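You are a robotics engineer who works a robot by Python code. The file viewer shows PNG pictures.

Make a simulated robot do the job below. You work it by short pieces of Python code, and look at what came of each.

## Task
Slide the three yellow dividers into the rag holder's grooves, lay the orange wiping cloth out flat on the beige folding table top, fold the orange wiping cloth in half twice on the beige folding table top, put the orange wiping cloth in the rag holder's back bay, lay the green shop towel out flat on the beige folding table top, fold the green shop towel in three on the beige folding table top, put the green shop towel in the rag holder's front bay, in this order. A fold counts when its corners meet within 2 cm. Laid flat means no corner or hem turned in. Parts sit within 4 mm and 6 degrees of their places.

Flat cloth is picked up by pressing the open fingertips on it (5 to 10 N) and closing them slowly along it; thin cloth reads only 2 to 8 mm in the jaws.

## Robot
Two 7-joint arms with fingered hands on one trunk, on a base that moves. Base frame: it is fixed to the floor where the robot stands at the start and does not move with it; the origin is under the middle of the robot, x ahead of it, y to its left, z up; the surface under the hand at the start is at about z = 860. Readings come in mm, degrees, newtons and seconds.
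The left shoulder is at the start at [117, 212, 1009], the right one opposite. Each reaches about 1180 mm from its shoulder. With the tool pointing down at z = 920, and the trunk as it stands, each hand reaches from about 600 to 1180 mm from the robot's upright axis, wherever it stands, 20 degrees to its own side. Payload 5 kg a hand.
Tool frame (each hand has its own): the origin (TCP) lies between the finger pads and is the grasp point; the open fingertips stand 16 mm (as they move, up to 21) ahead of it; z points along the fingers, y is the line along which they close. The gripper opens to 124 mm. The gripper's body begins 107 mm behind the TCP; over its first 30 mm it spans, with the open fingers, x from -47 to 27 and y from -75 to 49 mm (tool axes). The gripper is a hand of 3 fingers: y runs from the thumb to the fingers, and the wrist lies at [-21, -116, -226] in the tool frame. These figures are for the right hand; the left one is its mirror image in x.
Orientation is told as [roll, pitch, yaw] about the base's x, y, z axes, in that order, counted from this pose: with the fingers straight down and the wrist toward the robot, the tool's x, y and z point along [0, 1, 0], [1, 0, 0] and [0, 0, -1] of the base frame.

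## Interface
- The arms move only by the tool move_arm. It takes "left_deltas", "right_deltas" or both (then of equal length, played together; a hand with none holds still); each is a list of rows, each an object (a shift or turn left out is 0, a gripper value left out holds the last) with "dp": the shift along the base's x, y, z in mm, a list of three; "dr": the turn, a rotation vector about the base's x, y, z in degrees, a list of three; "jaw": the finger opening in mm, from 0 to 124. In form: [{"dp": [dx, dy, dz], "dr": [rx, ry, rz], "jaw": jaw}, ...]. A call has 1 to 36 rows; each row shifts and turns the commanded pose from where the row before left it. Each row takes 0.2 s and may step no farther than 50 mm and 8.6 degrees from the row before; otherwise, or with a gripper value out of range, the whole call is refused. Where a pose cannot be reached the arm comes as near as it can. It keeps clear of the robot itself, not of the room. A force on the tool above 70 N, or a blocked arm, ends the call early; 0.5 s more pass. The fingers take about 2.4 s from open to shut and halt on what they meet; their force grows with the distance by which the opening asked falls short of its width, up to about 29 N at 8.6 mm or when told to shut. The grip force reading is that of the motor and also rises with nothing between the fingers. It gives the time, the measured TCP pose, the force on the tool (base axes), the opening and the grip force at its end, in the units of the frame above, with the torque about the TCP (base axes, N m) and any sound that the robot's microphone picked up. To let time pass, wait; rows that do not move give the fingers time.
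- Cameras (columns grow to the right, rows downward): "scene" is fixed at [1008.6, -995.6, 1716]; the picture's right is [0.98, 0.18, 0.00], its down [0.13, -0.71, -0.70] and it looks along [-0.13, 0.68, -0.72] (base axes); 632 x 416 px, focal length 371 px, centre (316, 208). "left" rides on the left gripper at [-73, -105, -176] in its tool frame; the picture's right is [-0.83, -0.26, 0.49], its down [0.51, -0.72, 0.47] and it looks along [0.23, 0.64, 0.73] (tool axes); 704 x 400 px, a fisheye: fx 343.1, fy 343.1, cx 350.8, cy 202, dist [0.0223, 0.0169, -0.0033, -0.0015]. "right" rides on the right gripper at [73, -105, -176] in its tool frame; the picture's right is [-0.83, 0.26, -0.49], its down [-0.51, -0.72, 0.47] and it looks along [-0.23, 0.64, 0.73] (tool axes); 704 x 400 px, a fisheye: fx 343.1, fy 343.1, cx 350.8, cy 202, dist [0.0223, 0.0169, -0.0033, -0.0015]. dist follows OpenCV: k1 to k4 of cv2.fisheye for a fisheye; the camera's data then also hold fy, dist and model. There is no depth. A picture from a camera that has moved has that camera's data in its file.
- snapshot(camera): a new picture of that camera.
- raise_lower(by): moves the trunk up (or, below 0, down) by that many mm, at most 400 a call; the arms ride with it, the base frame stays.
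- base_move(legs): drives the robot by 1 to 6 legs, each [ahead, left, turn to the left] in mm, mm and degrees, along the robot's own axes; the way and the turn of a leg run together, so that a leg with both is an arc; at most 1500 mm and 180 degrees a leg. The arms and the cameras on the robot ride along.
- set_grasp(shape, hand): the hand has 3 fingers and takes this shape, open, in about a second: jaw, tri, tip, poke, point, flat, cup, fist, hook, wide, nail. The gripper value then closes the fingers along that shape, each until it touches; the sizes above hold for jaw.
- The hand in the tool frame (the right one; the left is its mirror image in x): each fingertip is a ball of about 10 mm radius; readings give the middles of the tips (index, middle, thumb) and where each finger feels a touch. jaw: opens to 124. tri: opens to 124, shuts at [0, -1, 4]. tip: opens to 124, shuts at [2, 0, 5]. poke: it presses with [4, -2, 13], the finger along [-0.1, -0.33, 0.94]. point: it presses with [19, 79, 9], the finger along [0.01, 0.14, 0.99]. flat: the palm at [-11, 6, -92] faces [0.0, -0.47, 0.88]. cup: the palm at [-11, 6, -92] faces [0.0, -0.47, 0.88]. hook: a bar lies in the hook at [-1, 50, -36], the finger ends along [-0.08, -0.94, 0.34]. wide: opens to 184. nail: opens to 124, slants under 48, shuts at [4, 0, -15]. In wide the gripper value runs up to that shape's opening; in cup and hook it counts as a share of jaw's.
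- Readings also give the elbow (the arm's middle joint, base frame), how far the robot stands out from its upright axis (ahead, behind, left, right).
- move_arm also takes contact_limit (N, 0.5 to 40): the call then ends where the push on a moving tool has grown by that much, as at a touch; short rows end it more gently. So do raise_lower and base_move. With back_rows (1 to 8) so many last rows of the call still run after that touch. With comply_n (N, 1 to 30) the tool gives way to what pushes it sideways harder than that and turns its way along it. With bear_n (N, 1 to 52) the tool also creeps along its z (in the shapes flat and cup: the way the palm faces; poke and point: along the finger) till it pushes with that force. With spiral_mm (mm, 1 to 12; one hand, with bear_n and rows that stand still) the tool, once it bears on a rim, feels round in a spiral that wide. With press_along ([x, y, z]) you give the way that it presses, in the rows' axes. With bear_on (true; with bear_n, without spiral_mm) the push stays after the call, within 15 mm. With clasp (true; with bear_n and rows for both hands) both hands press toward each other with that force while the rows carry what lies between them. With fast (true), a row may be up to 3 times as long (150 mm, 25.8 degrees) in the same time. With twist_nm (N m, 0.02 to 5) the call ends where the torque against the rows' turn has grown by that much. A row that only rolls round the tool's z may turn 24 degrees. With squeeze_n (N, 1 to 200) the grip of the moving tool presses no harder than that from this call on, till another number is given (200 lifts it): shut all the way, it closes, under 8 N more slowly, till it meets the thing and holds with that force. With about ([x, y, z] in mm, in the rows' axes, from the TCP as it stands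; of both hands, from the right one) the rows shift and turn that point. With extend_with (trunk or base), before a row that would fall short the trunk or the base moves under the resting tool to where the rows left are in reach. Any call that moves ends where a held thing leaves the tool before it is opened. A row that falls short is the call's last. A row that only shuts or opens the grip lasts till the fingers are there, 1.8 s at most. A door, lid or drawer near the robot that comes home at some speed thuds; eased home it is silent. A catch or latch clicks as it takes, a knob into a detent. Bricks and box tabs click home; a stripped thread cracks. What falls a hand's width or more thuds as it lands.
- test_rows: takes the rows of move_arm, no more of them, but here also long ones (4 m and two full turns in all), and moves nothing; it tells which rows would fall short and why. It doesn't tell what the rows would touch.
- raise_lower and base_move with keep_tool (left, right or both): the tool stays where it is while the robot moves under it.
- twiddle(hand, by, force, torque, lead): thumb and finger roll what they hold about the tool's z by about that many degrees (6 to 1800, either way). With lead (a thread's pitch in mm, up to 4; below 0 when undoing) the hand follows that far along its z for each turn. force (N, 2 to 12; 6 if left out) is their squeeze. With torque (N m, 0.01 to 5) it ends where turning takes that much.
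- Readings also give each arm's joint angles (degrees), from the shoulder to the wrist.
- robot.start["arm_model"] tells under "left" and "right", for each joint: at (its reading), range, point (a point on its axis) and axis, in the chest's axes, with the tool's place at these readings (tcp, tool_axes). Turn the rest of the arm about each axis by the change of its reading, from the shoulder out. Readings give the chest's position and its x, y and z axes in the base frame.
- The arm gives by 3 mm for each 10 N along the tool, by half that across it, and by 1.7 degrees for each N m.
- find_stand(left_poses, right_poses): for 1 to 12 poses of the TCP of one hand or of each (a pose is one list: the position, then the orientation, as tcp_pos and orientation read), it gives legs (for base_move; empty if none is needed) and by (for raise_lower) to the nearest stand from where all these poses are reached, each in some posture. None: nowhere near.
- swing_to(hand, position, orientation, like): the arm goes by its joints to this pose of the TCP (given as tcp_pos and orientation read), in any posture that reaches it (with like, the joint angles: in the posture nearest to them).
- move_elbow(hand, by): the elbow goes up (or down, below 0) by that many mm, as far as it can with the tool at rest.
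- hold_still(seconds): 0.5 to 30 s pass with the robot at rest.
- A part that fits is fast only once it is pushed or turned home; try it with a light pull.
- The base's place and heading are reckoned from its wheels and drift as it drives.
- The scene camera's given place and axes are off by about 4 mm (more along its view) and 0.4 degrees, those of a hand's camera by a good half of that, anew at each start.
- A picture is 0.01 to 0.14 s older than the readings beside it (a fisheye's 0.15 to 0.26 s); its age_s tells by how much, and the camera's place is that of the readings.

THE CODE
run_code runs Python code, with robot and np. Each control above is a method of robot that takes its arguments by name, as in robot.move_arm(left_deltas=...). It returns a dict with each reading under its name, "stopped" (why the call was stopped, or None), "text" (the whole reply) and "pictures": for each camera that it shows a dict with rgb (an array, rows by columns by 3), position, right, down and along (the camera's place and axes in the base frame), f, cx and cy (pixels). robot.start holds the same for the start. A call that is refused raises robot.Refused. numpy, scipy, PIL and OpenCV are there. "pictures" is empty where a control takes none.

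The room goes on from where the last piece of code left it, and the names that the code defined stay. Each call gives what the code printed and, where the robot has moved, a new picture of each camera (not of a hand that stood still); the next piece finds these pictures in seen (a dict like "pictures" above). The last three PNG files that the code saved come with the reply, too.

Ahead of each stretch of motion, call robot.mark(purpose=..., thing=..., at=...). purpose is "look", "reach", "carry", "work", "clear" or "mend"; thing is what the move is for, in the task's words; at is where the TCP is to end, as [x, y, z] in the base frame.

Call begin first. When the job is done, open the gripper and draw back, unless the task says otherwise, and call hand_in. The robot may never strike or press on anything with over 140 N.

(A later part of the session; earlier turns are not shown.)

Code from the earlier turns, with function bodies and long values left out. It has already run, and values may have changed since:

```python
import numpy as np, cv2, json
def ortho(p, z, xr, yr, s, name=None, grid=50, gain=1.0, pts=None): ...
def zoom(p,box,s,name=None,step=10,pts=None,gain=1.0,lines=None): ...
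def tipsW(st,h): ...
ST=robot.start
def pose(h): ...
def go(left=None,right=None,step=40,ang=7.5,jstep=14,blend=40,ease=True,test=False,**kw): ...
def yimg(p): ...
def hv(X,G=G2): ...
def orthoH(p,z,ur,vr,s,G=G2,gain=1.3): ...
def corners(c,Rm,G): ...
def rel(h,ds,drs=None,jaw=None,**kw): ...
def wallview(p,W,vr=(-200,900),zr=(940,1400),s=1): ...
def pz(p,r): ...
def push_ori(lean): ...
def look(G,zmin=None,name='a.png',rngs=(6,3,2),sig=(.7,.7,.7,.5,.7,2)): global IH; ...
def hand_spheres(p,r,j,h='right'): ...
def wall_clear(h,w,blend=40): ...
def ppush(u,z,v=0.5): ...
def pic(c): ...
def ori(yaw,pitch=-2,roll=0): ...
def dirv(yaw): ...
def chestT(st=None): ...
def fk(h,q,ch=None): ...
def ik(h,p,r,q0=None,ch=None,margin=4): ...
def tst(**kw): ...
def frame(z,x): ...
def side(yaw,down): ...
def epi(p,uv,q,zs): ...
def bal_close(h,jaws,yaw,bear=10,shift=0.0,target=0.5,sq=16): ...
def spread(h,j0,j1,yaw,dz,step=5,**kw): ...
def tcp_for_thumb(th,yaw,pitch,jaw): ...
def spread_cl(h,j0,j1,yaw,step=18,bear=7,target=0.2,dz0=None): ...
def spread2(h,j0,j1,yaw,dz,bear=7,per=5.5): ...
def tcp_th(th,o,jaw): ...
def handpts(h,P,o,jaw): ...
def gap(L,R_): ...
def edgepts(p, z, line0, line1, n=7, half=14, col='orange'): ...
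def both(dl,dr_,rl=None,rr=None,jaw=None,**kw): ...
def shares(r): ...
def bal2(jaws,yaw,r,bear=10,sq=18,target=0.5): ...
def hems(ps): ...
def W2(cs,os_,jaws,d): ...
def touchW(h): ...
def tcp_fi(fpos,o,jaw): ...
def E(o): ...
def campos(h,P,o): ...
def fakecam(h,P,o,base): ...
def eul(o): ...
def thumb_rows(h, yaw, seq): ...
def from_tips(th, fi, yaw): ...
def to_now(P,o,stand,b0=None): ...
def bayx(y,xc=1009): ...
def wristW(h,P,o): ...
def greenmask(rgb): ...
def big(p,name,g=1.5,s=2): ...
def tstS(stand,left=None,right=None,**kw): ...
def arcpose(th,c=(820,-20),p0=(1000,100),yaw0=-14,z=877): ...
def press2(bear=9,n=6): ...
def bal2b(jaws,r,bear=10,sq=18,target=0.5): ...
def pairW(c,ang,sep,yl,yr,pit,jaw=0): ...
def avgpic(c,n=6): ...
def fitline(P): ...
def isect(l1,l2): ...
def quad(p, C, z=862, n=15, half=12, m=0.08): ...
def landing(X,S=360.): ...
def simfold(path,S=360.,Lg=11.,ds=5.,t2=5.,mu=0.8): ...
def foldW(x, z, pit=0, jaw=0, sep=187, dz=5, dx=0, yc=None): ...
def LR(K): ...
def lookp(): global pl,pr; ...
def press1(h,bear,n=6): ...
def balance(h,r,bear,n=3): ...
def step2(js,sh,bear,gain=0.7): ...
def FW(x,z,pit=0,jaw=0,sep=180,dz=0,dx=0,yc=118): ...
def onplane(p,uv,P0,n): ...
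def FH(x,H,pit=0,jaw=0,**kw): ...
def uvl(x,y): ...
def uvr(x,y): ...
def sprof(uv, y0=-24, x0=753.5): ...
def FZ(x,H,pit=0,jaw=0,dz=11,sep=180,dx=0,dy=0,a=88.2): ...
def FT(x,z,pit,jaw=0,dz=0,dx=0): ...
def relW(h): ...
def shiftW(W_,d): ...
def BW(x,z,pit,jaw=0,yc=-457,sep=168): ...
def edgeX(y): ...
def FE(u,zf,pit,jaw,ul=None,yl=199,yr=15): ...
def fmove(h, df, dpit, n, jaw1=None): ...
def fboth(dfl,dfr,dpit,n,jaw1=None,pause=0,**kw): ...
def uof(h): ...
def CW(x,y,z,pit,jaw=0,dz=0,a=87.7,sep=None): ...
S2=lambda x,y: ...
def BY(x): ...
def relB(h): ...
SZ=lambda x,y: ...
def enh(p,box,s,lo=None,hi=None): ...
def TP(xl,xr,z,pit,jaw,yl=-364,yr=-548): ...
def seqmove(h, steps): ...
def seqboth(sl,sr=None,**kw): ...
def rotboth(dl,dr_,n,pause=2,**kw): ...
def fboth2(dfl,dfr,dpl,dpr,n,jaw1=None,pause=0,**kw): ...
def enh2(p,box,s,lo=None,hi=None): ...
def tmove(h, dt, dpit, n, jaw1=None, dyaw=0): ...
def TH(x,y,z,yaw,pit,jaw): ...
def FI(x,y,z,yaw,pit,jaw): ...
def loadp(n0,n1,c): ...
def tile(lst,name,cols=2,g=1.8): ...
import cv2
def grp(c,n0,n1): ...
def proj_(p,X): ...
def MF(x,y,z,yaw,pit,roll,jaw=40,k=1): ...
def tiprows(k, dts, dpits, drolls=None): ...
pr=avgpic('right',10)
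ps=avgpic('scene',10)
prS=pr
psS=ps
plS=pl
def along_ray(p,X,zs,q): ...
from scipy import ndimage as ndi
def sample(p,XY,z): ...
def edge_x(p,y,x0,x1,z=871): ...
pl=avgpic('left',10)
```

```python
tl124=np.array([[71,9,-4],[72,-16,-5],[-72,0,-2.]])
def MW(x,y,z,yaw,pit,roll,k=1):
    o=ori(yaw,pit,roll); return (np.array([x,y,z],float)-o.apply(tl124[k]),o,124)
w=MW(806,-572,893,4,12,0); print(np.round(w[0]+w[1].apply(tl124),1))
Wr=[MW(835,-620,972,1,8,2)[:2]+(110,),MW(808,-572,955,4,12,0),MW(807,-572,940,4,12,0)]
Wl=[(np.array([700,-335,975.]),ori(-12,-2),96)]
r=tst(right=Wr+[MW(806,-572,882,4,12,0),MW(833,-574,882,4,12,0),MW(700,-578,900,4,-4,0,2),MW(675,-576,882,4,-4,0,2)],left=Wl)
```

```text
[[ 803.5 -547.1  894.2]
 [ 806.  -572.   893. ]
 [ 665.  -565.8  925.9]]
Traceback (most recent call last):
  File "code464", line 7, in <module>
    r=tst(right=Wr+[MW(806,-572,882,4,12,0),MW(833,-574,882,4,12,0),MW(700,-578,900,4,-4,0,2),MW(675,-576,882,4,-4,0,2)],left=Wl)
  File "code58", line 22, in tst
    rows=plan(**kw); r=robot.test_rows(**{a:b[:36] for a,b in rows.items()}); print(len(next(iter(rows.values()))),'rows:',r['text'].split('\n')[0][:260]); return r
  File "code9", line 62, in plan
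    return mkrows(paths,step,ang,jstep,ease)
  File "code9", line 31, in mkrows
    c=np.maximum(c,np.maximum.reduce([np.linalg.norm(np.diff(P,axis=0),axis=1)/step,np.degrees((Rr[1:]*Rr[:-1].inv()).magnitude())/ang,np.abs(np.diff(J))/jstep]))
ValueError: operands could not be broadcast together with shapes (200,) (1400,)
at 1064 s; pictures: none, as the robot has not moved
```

```python
Wr=[MW(835,-620,975,1,7,2)[:2]+(115,),MW(809,-572,955,4,10,0),MW(809,-572,925,4,10,0)]
Wl=[(np.array([696,-305,975.]),ori(-8,-2),96),(np.array([699,-328,975.]),ori(-11,-2),96),(np.array([700,-335,975.]),ori(-12,-2),96)]
r=tst(right=Wr+[MW(808,-572,882,4,10,0),MW(835,-574,882,4,10,0),MW(700,-578,900,4,-4,0,2),MW(675,-576,882,4,-4,0,2)])
if 'every row' in r['text']:
    robot.mark(purpose='mend',thing='green shop towel',at=[739,-561,942])
    r=go(right=Wr,left=Wl,step=26,jstep=10,blend=22)
    print(np.round(tipsW(ST,'right'),1))
    pl=avgpic('left',6); pr=avgpic('right',4)
    big(pl,'a.png',2.2,2)
```

```text
13 rows: every row is in reach
left [700.4, -336.3, 975.8] [0.2, -1.6, -11.9] F [0.5, 0.5, 0.1] T [-0.01, 0.02, -0.04] w 96.0 g 0.1
right [739.5, -558.4, 942.5] [0.1, 10.2, 4.1] F [-0.1, -0.1, 0.6] T [-0.04, -0.01, -0.05] w 119.6 g 0.2
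  | left joints allow a turn about the tool's z of: [160.0, -140.0] / right joints allow a turn about the tool's z of: [160.0, -10.0] / stops so far: 1
[[ 804.8 -544.6  925.8]
 [ 806.7 -569.6  925.9]
 [ 670.5 -563.9  951.8]]
at 1067 s; pictures: scene, right, left, a.png
```

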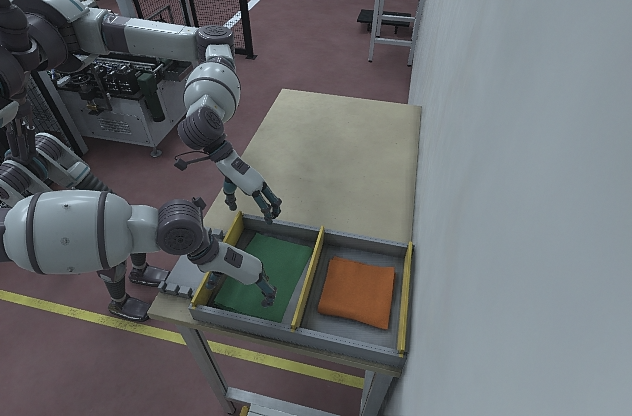

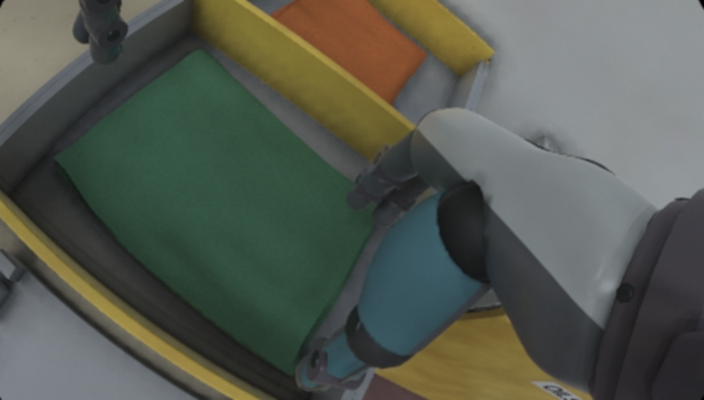

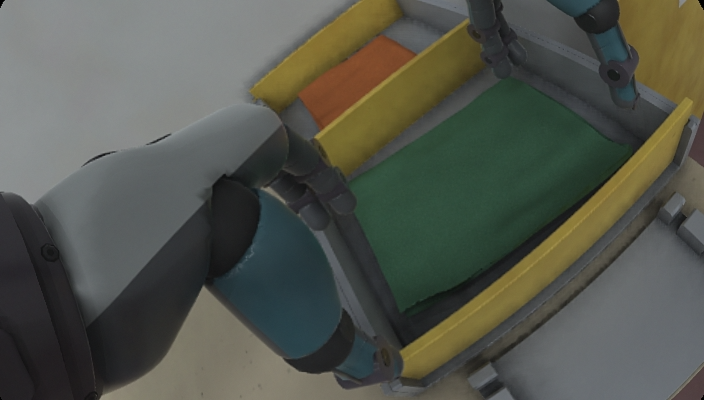

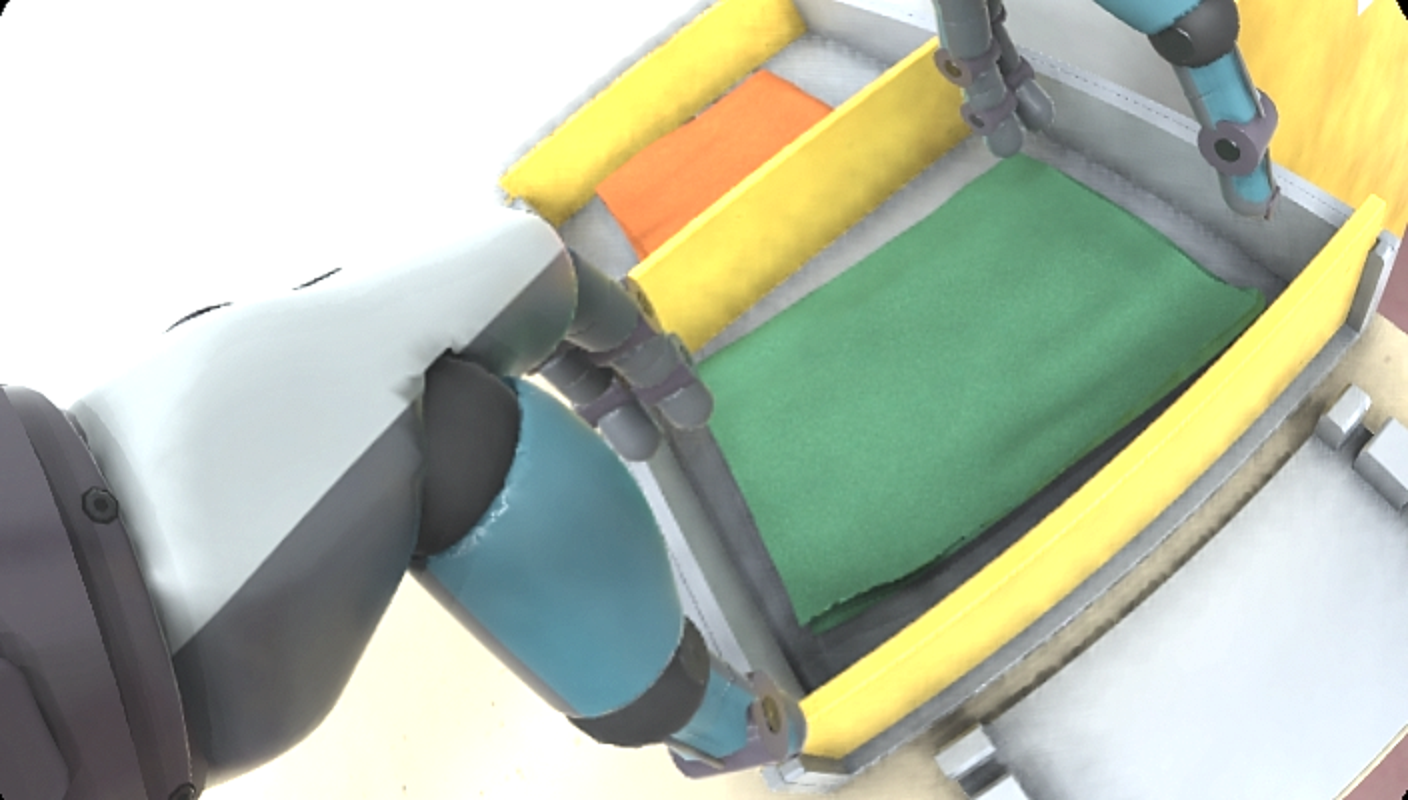

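```python
plB=pl
r=rel('right',[[0,-1,-14],[0,0,-14],[0,0,-8],[0,0,-3],[0,0,-2],[0,0,-1.5],[0,0,-1.5],[0,0,-1.5],[0,0,-1.5]],contact_limit=2.5)
t=tipsW(ST,'right'); print(np.round(t,1))
if t[:2,2].min()<885:
    r=rel('right',[[0,0,0],[1.5,0,0],[3,-0.1,0],[4.5,-0.2,0],[5,-0.2,0],[5,-0.2,0],[4,-0.2,0],[3,-0.1,0],[1.5,0,0]],bear_n=3.5,press_along=[0,0,-1])
    print(np.round(tipsW(ST,'right'),1))
pl=avgpic('left',8); pr=avgpic('right',6); ps=avgpic('scene',6)
big(pl,'a.png',2.2,2)
ortho(pl,869,(650,780),(-620,-310),4.6,'l.png',grid=20,gain=2.8)
ortho(pr,877,(630,900),(-615,-305),3.3,'r.png',grid=50,gain=2.1)
```

```text
STOPPED: stopped in row 9 (right hand): the force on the tool changed by as much as was asked; the commanded pose now lies on the row's line, as far along as the tool got
right [738.3, -560.7, 898.2] [0.0, 10.0, 4.0] F [0.1, -0.2, 0.9] T [-0.03, -0.01, 0.01] w 117.5 g 0.0
  | right joints allow a turn about the tool's z of: [160.0, -10.0] / stops so far: 1 / stopped in row 9 (right hand): the force on the tool changed by as much as was asked; the commanded pose now lies on the row's line, as far along as the tool got
[[ 805.  -548.   881.4]
 [ 809.9 -570.9  881.9]
 [ 666.  -566.2  908. ]]
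right [766.4, -562.5, 897.2] [-0.1, 9.8, 3.9] F [-0.3, 0.0, 2.4] T [-0.01, -0.23, -0.03] w 123.2 g 0.1
  | right joints allow a turn about the tool's z of: [140.0, -10.0] / stops so far: 1
[[ 833.2 -549.9  880.7]
 [ 838.4 -573.4  880.2]
 [ 695.  -567.9  906.8]]
at 1072 s; pictures: scene, right, a.png, l.png, r.png
```

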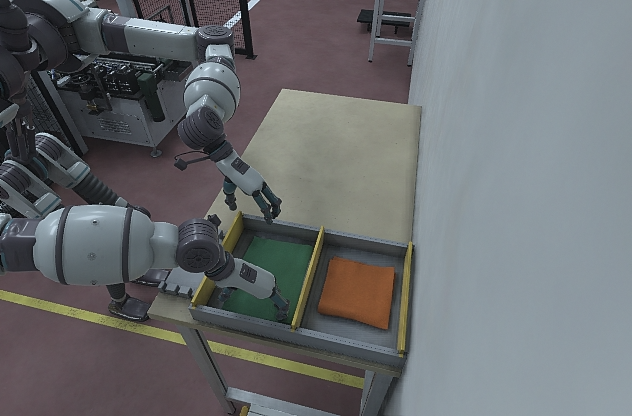

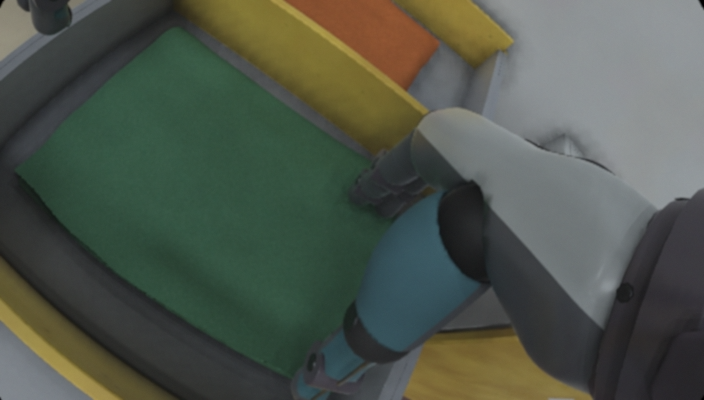

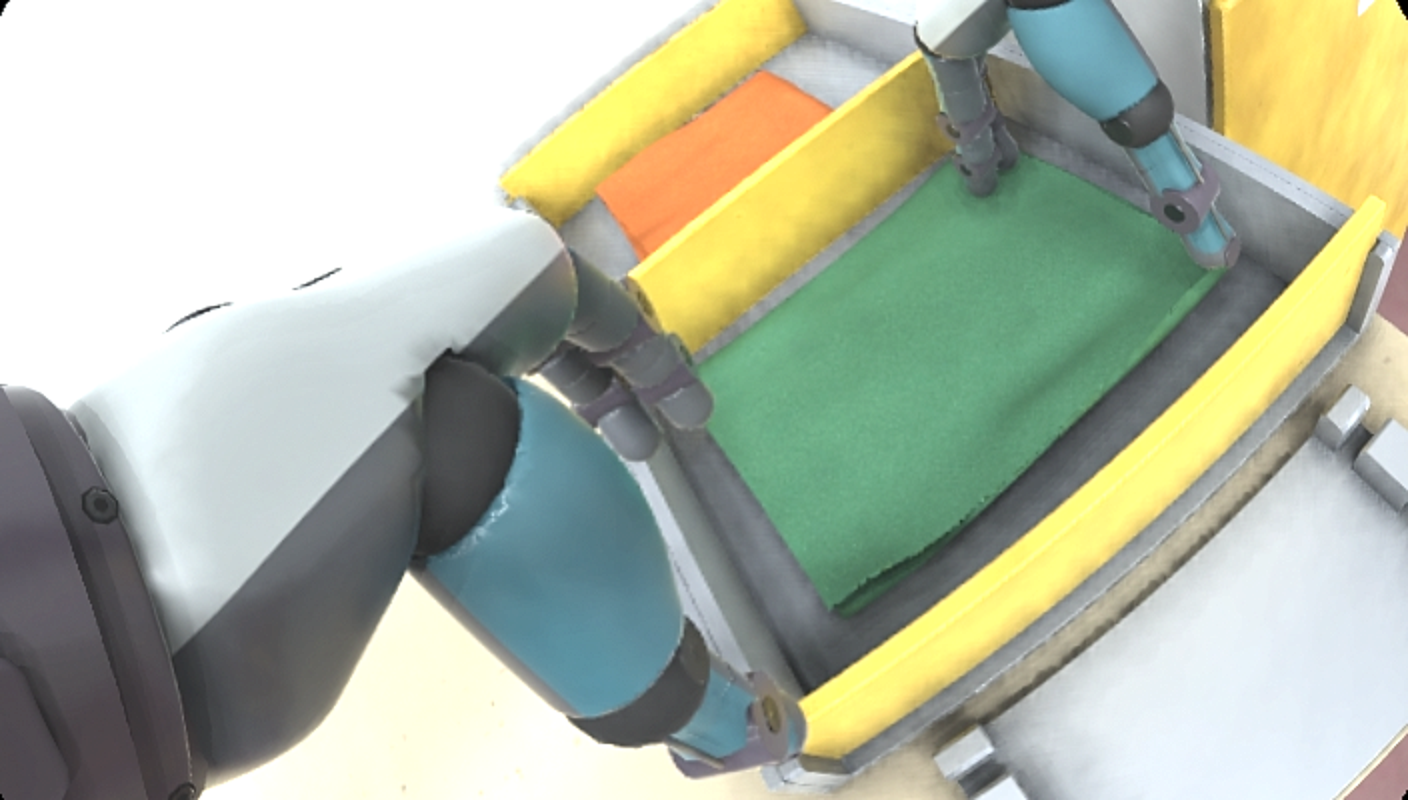

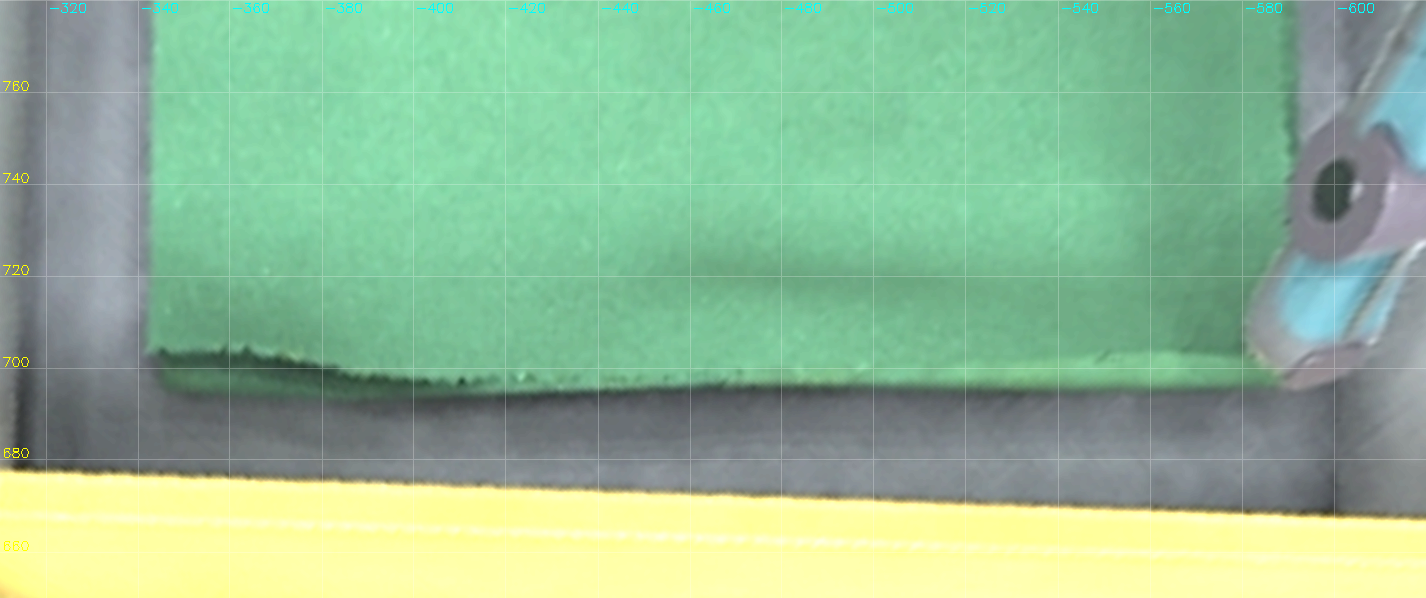

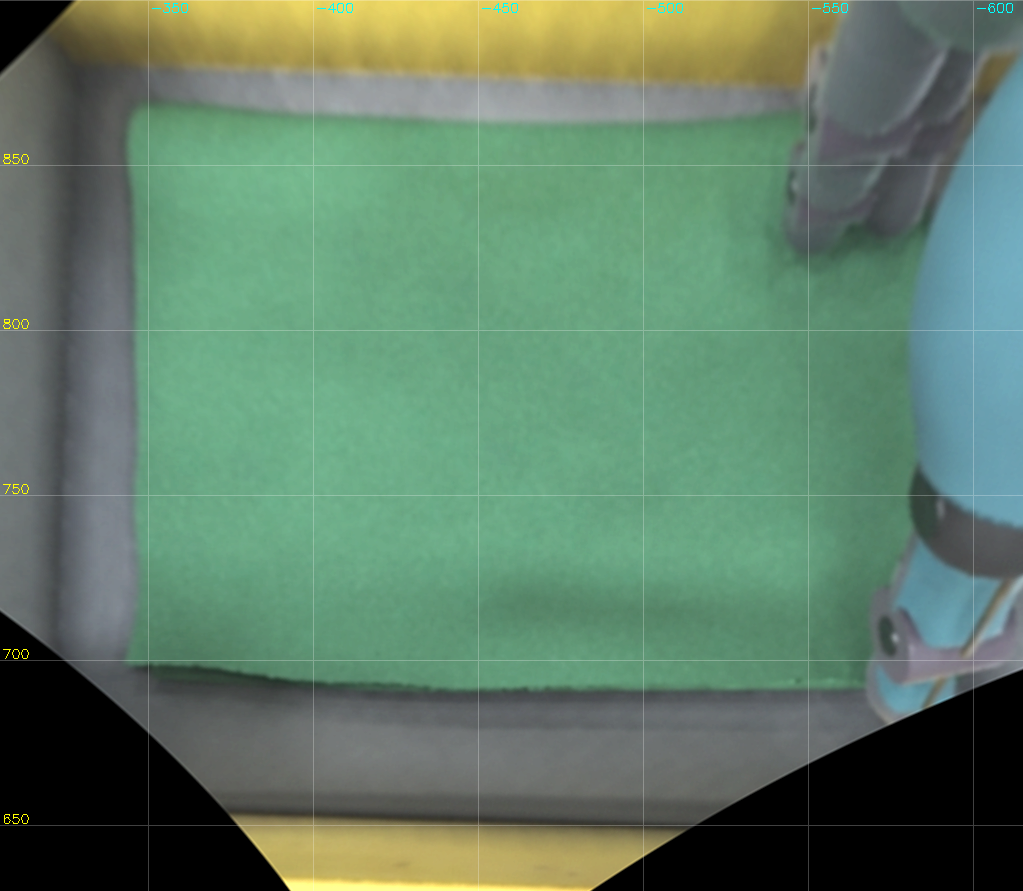

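```python
robot.mark(purpose='mend',thing='green shop towel',at=[750,-572,888])
t=tipsW(ST,'right')[2]
tg=np.array([701,-577,902.])
d=(tg-t)
ds,drs=tiprows(2,[d*0+[0,0,2],d*0.15,d*0.3,d*0.3+[0,0,-1],d*0.25+[0,0,-1]],[-2,-4,-4,-2.8,-1])
r=rel('right',ds,drs)
print(np.round(tipsW(ST,'right'),1))
pl0_=avgpic('left',6)
t=tipsW(ST,'right')[2]
path_=np.array([t,[700.5,-577,899.5],[699,-577,897.8],[696,-577,896.6],[692.5,-577,895.3],[689,-577,893.8],[686.5,-577,892.3]])
r=rel('right',np.diff(path_,axis=0),contact_limit=4)
print(np.round(tipsW(ST,'right'),1))
pl=avgpic('left',8); pr=avgpic('right',6); ps=avgpic('scene',6)
a=ortho(pl0_,869,(660,780),(-620,-400),5.5,'a.png',grid=20,gain=2.8)
ortho(pl,869,(660,780),(-620,-400),5.5,'l.png',grid=20,gain=2.8)
ortho(pr,877,(630,900),(-615,-305),3.3,'r.png',grid=50,gain=2.1)
```

```text
right [772.8, -573.3, 909.1] [-1.3, -3.4, 3.7] F [-1.2, 0.2, -0.3] T [0.01, -0.03, 0.0] w 123.2 g 0.1
  | right joints allow a turn about the tool's z of: [330.0, -10.0] / stops so far: 1
[[ 841.6 -560.9  908.2]
 [ 846.1 -584.6  908.9]
 [ 701.1 -578.5  902.1]]
right [758.8, -570.4, 899.5] [-1.3, -3.4, 3.8] F [-0.1, -0.1, -0.1] T [0.02, 0.0, -0.01] w 123.2 g 0.0
  | right joints allow a turn about the tool's z of: [330.0, -10.0] / stops so far: 1
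[[ 827.6 -557.9  898.6]
 [ 832.1 -581.6  899.3]
 [ 687.1 -575.7  892.5]]
at 1075 s; pictures: scene, right, a.png, l.png, r.png
```

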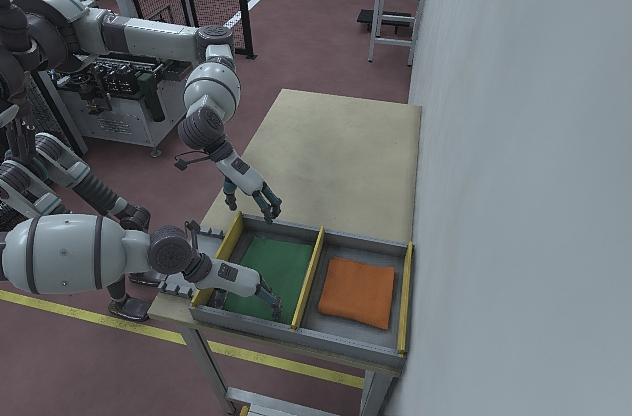

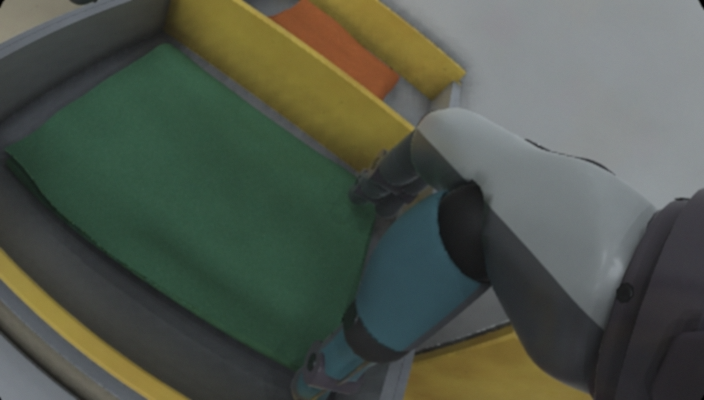

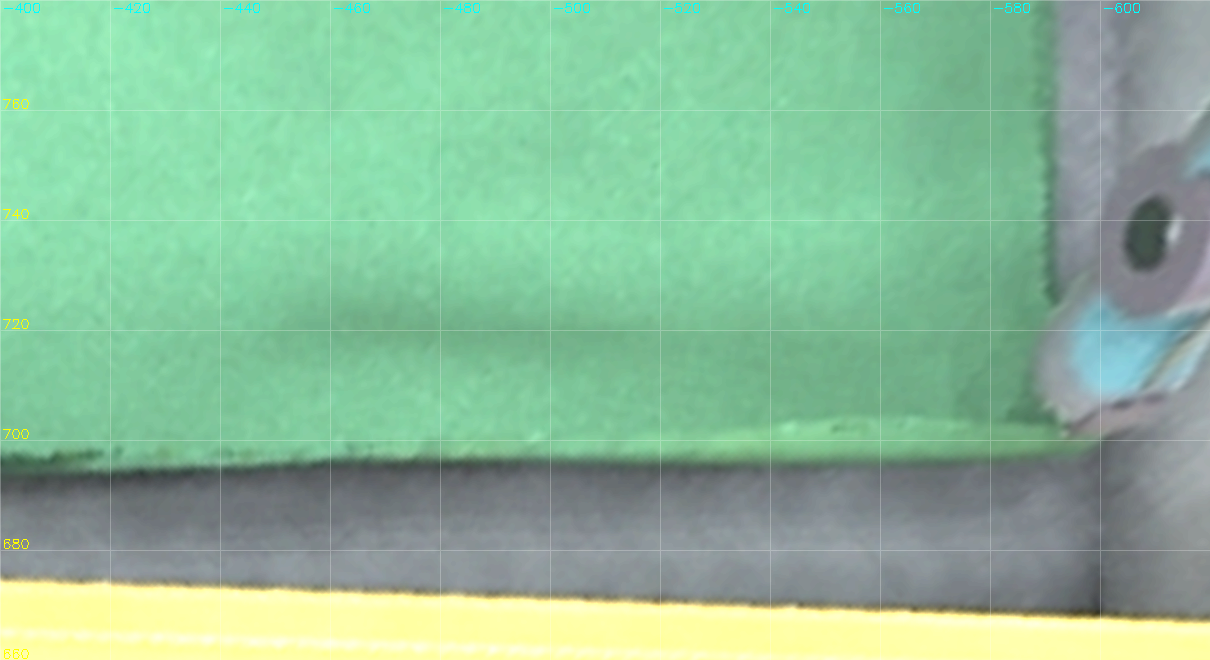

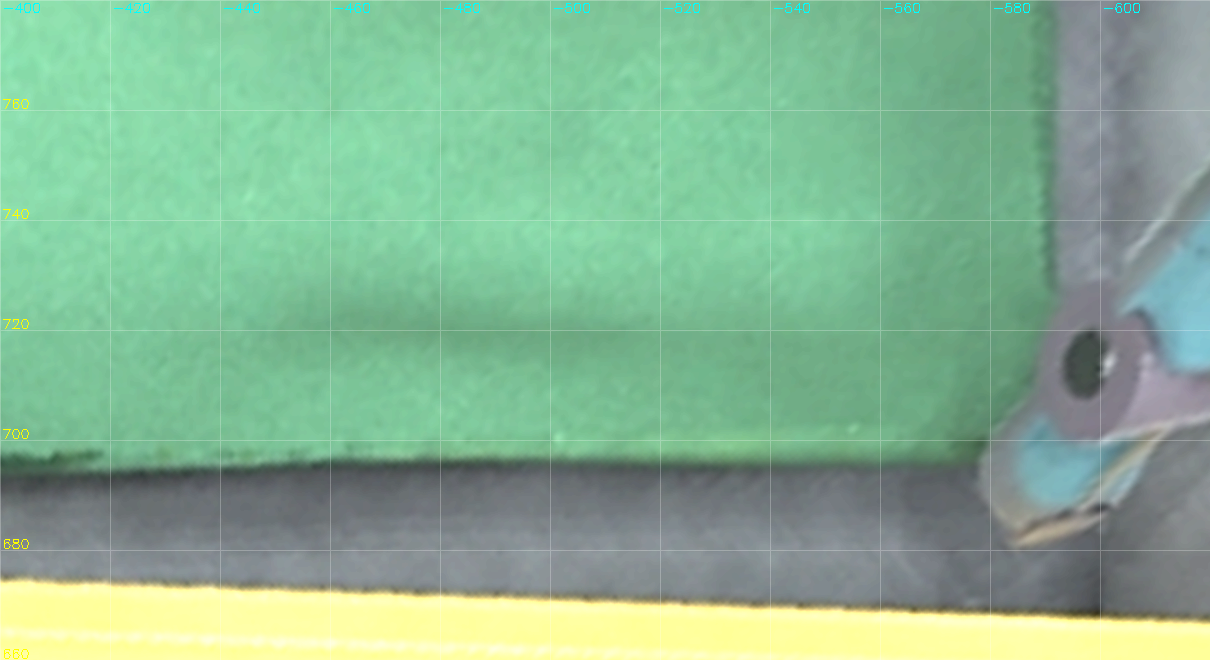

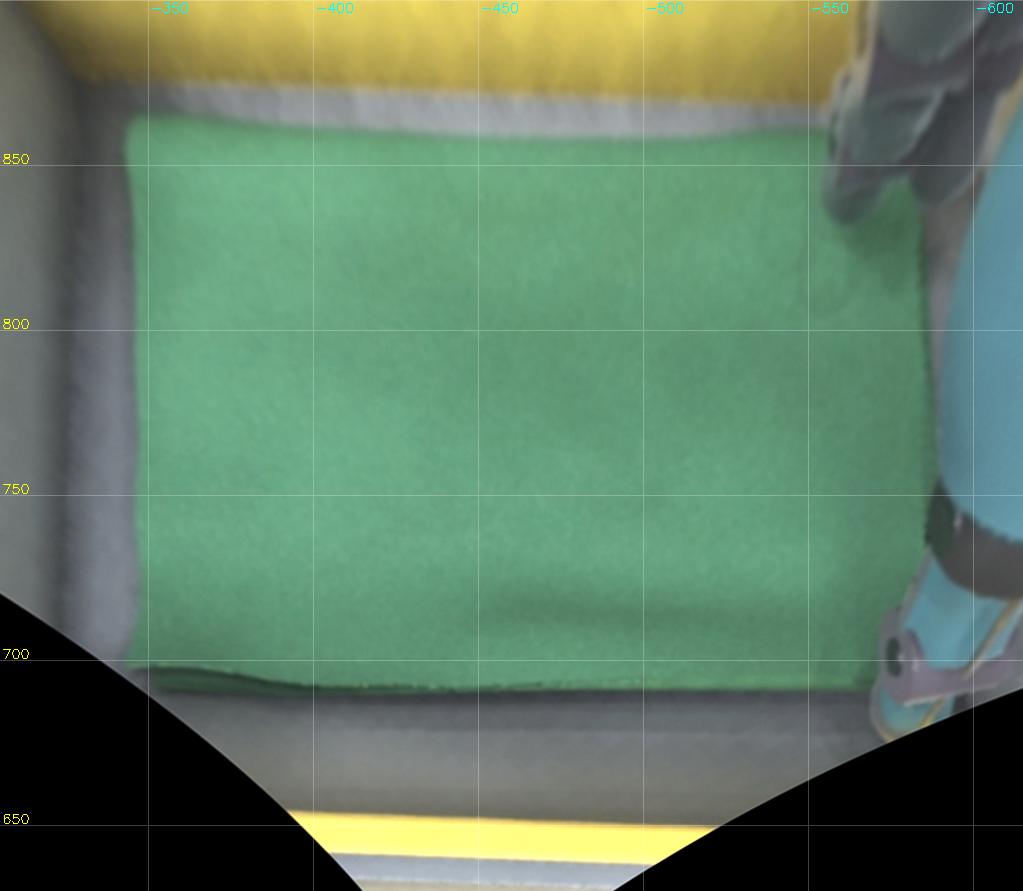

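```python
robot.mark(purpose='mend',thing='green shop towel',at=[761,-570,889])
t=tipsW(ST,'right')[2]
path_=np.array([t,[687,-575.5,901],[694,-575,906],[705,-575,904],[708,-575,896]])
r=rel('right',np.diff(path_,axis=0))
t=tipsW(ST,'right')[2]; print(np.round(t,1))
path_=np.array([t,[706.5,-575,890.5],[704,-575,887],[701,-575,885],[698,-575,883.8],[695,-575,882.7],[692.5,-575,881.7],[691,-575,880.5],[690.5,-575,879.2]])
r=rel('right',np.diff(path_,axis=0),contact_limit=4)
print(np.round(tipsW(ST,'right'),1))
pl=avgpic('left',8); pr=avgpic('right',6); ps=avgpic('scene',6)
ortho(pl,869,(660,880),(-620,-400),4.5,'l.png',grid=20,gain=2.6)
ortho(pr,877,(630,900),(-615,-305),3.3,'r.png',grid=50,gain=2.1)
zoom(ps,(195,215,325,330),9,'s.png',step=10,gain=2.2)
```

```text
right [779.6, -569.8, 901.8] [-1.2, -3.3, 3.6] F [0.7, 0.9, -0.5] T [0.01, -0.03, 0.0] w 123.2 g 0.1
  | right joints allow a turn about the tool's z of: [190.0, -10.0] / stops so far: 1
[ 707.9 -574.9  895. ]
right [761.7, -570.5, 888.6] [-1.4, -3.3, 3.9] F [-0.3, 0.7, 0.5] T [0.01, 0.07, 0.03] w 123.2 g 0.1
  | right joints allow a turn about the tool's z of: [330.0, -10.0] / stops so far: 1
[[ 830.5 -557.9  887.6]
 [ 835.1 -581.6  888.3]
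 [ 690.  -576.   881.8]]
at 1079 s; pictures: scene, right, l.png, r.png, s.png
```

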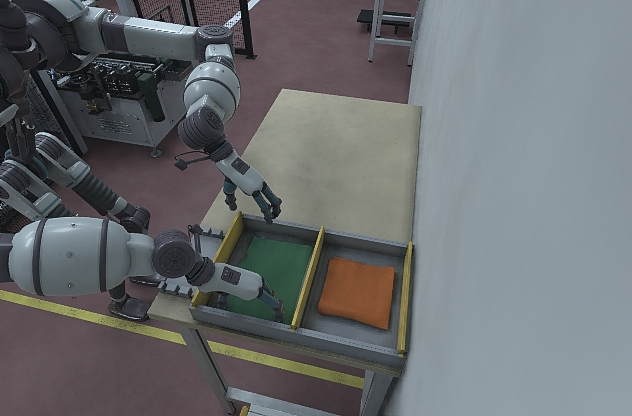

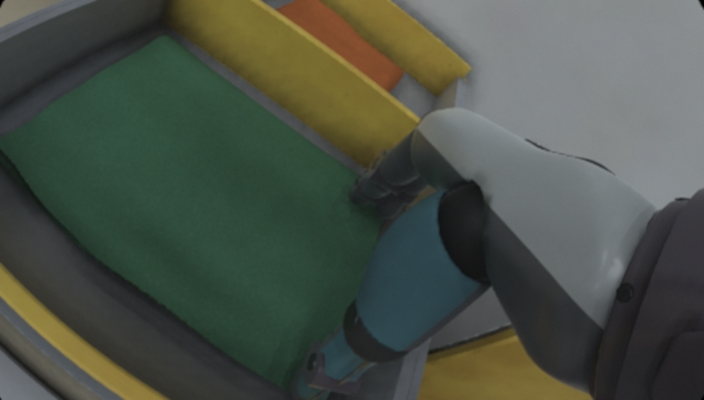

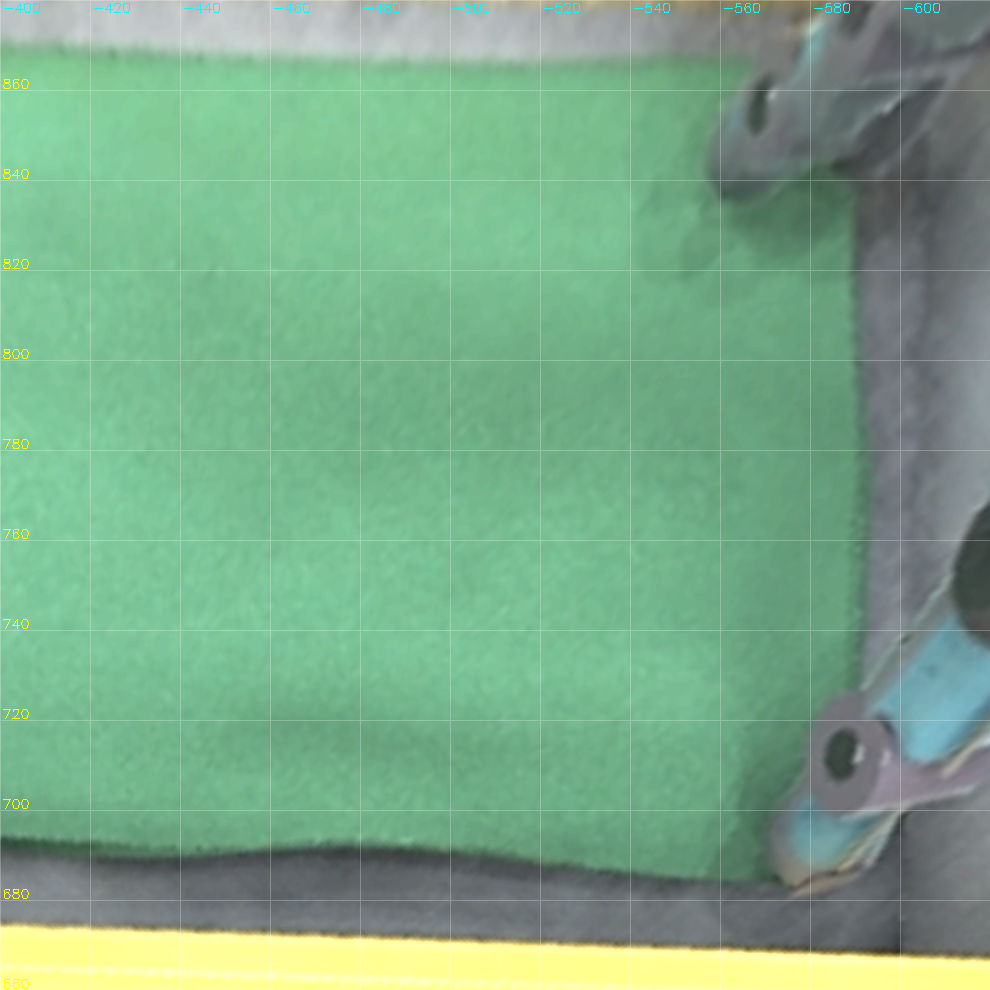

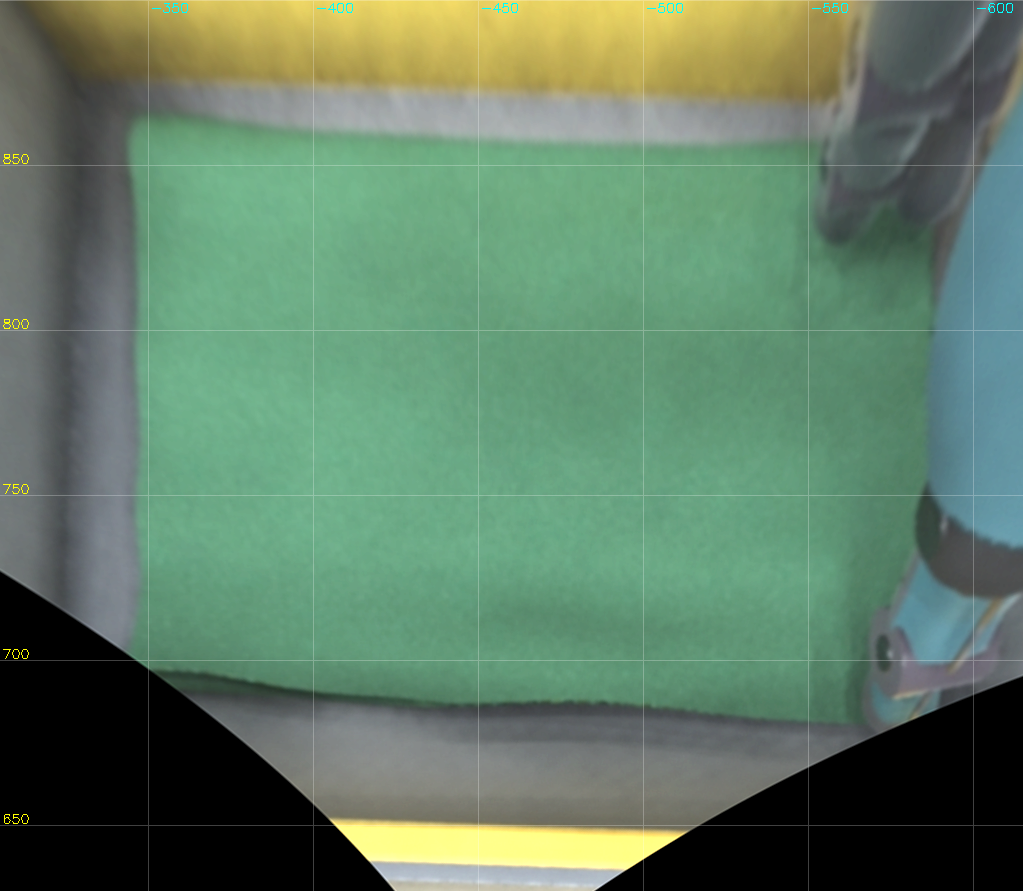

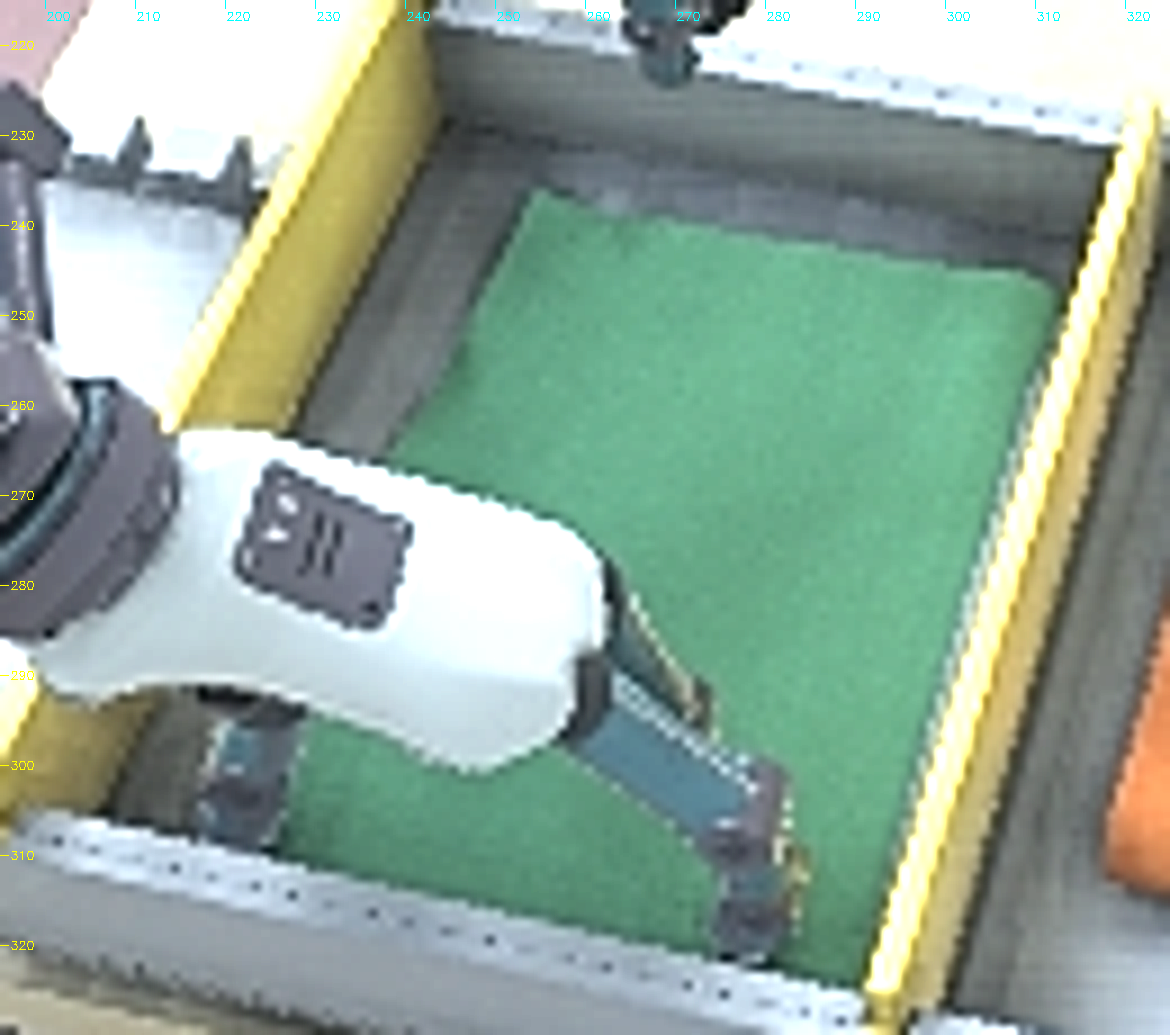

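```python
r=rel('right',[[0,0,0]]*4,bear_n=6,press_along=[0,0,-1])
t=tipsW(ST,'right')[2]; print(np.round(t,1))
robot.mark(purpose='mend',thing='green shop towel',at=[774,-512,904])
P_,o_=pose('right'); off_=P_-t
Wr=[(np.array([690,-575,896.])+off_,o_,124),(np.array([698,-545,908.])+off_,o_,124),(np.array([703,-518,899.])+off_,o_,124)]
Wl=[(np.array([698,-320,975.]),ori(-12,-2),96),(np.array([695,-280,975.]),ori(-12,-2),96),(np.array([693,-255,975.]),ori(-12,-2),96)]
r=go(right=Wr,left=Wl,step=16,blend=10)
print(np.round(tipsW(ST,'right'),1))
pl=avgpic('left',8); pr=avgpic('right',6); ps=avgpic('scene',6)
ortho(pl,869,(660,880),(-620,-400),4.5,'l.png',grid=20,gain=2.6)
ortho(pr,877,(630,900),(-615,-305),3.3,'r.png',grid=50,gain=2.1)
zoom(ps,(195,215,325,330),9,'s.png',step=10,gain=2.2)
```

```text
right [761.1, -568.7, 886.3] [-1.1, -2.9, 3.9] F [0.1, 0.3, 4.1] T [-0.04, 0.31, 0.01] w 123.2 g 0.0
  | right joints allow a turn about the tool's z of: [330.0, -10.0] / stops so far: 1
[ 689.3 -574.1  880. ]
left [693.6, -252.4, 975.1] [-0.3, -1.8, -12.0] F [0.0, -0.5, 0.5] T [-0.01, -0.01, -0.01] w 96.0 g 0.1
right [774.0, -513.9, 902.6] [-1.3, -3.3, 3.7] F [-1.3, 0.4, 0.2] T [-0.03, -0.01, -0.01] w 123.2 g 0.1
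  | left joints allow a turn about the tool's z of: [210.0, -120.0] / right joints allow a turn about the tool's z of: [330.0, -20.0] / stops so far: 1
[[ 842.8 -501.5  901.6]
 [ 847.3 -525.2  902.2]
 [ 702.3 -519.1  895.8]]
at 1081 s; pictures: scene, right, left, l.png, r.png, s.png
```

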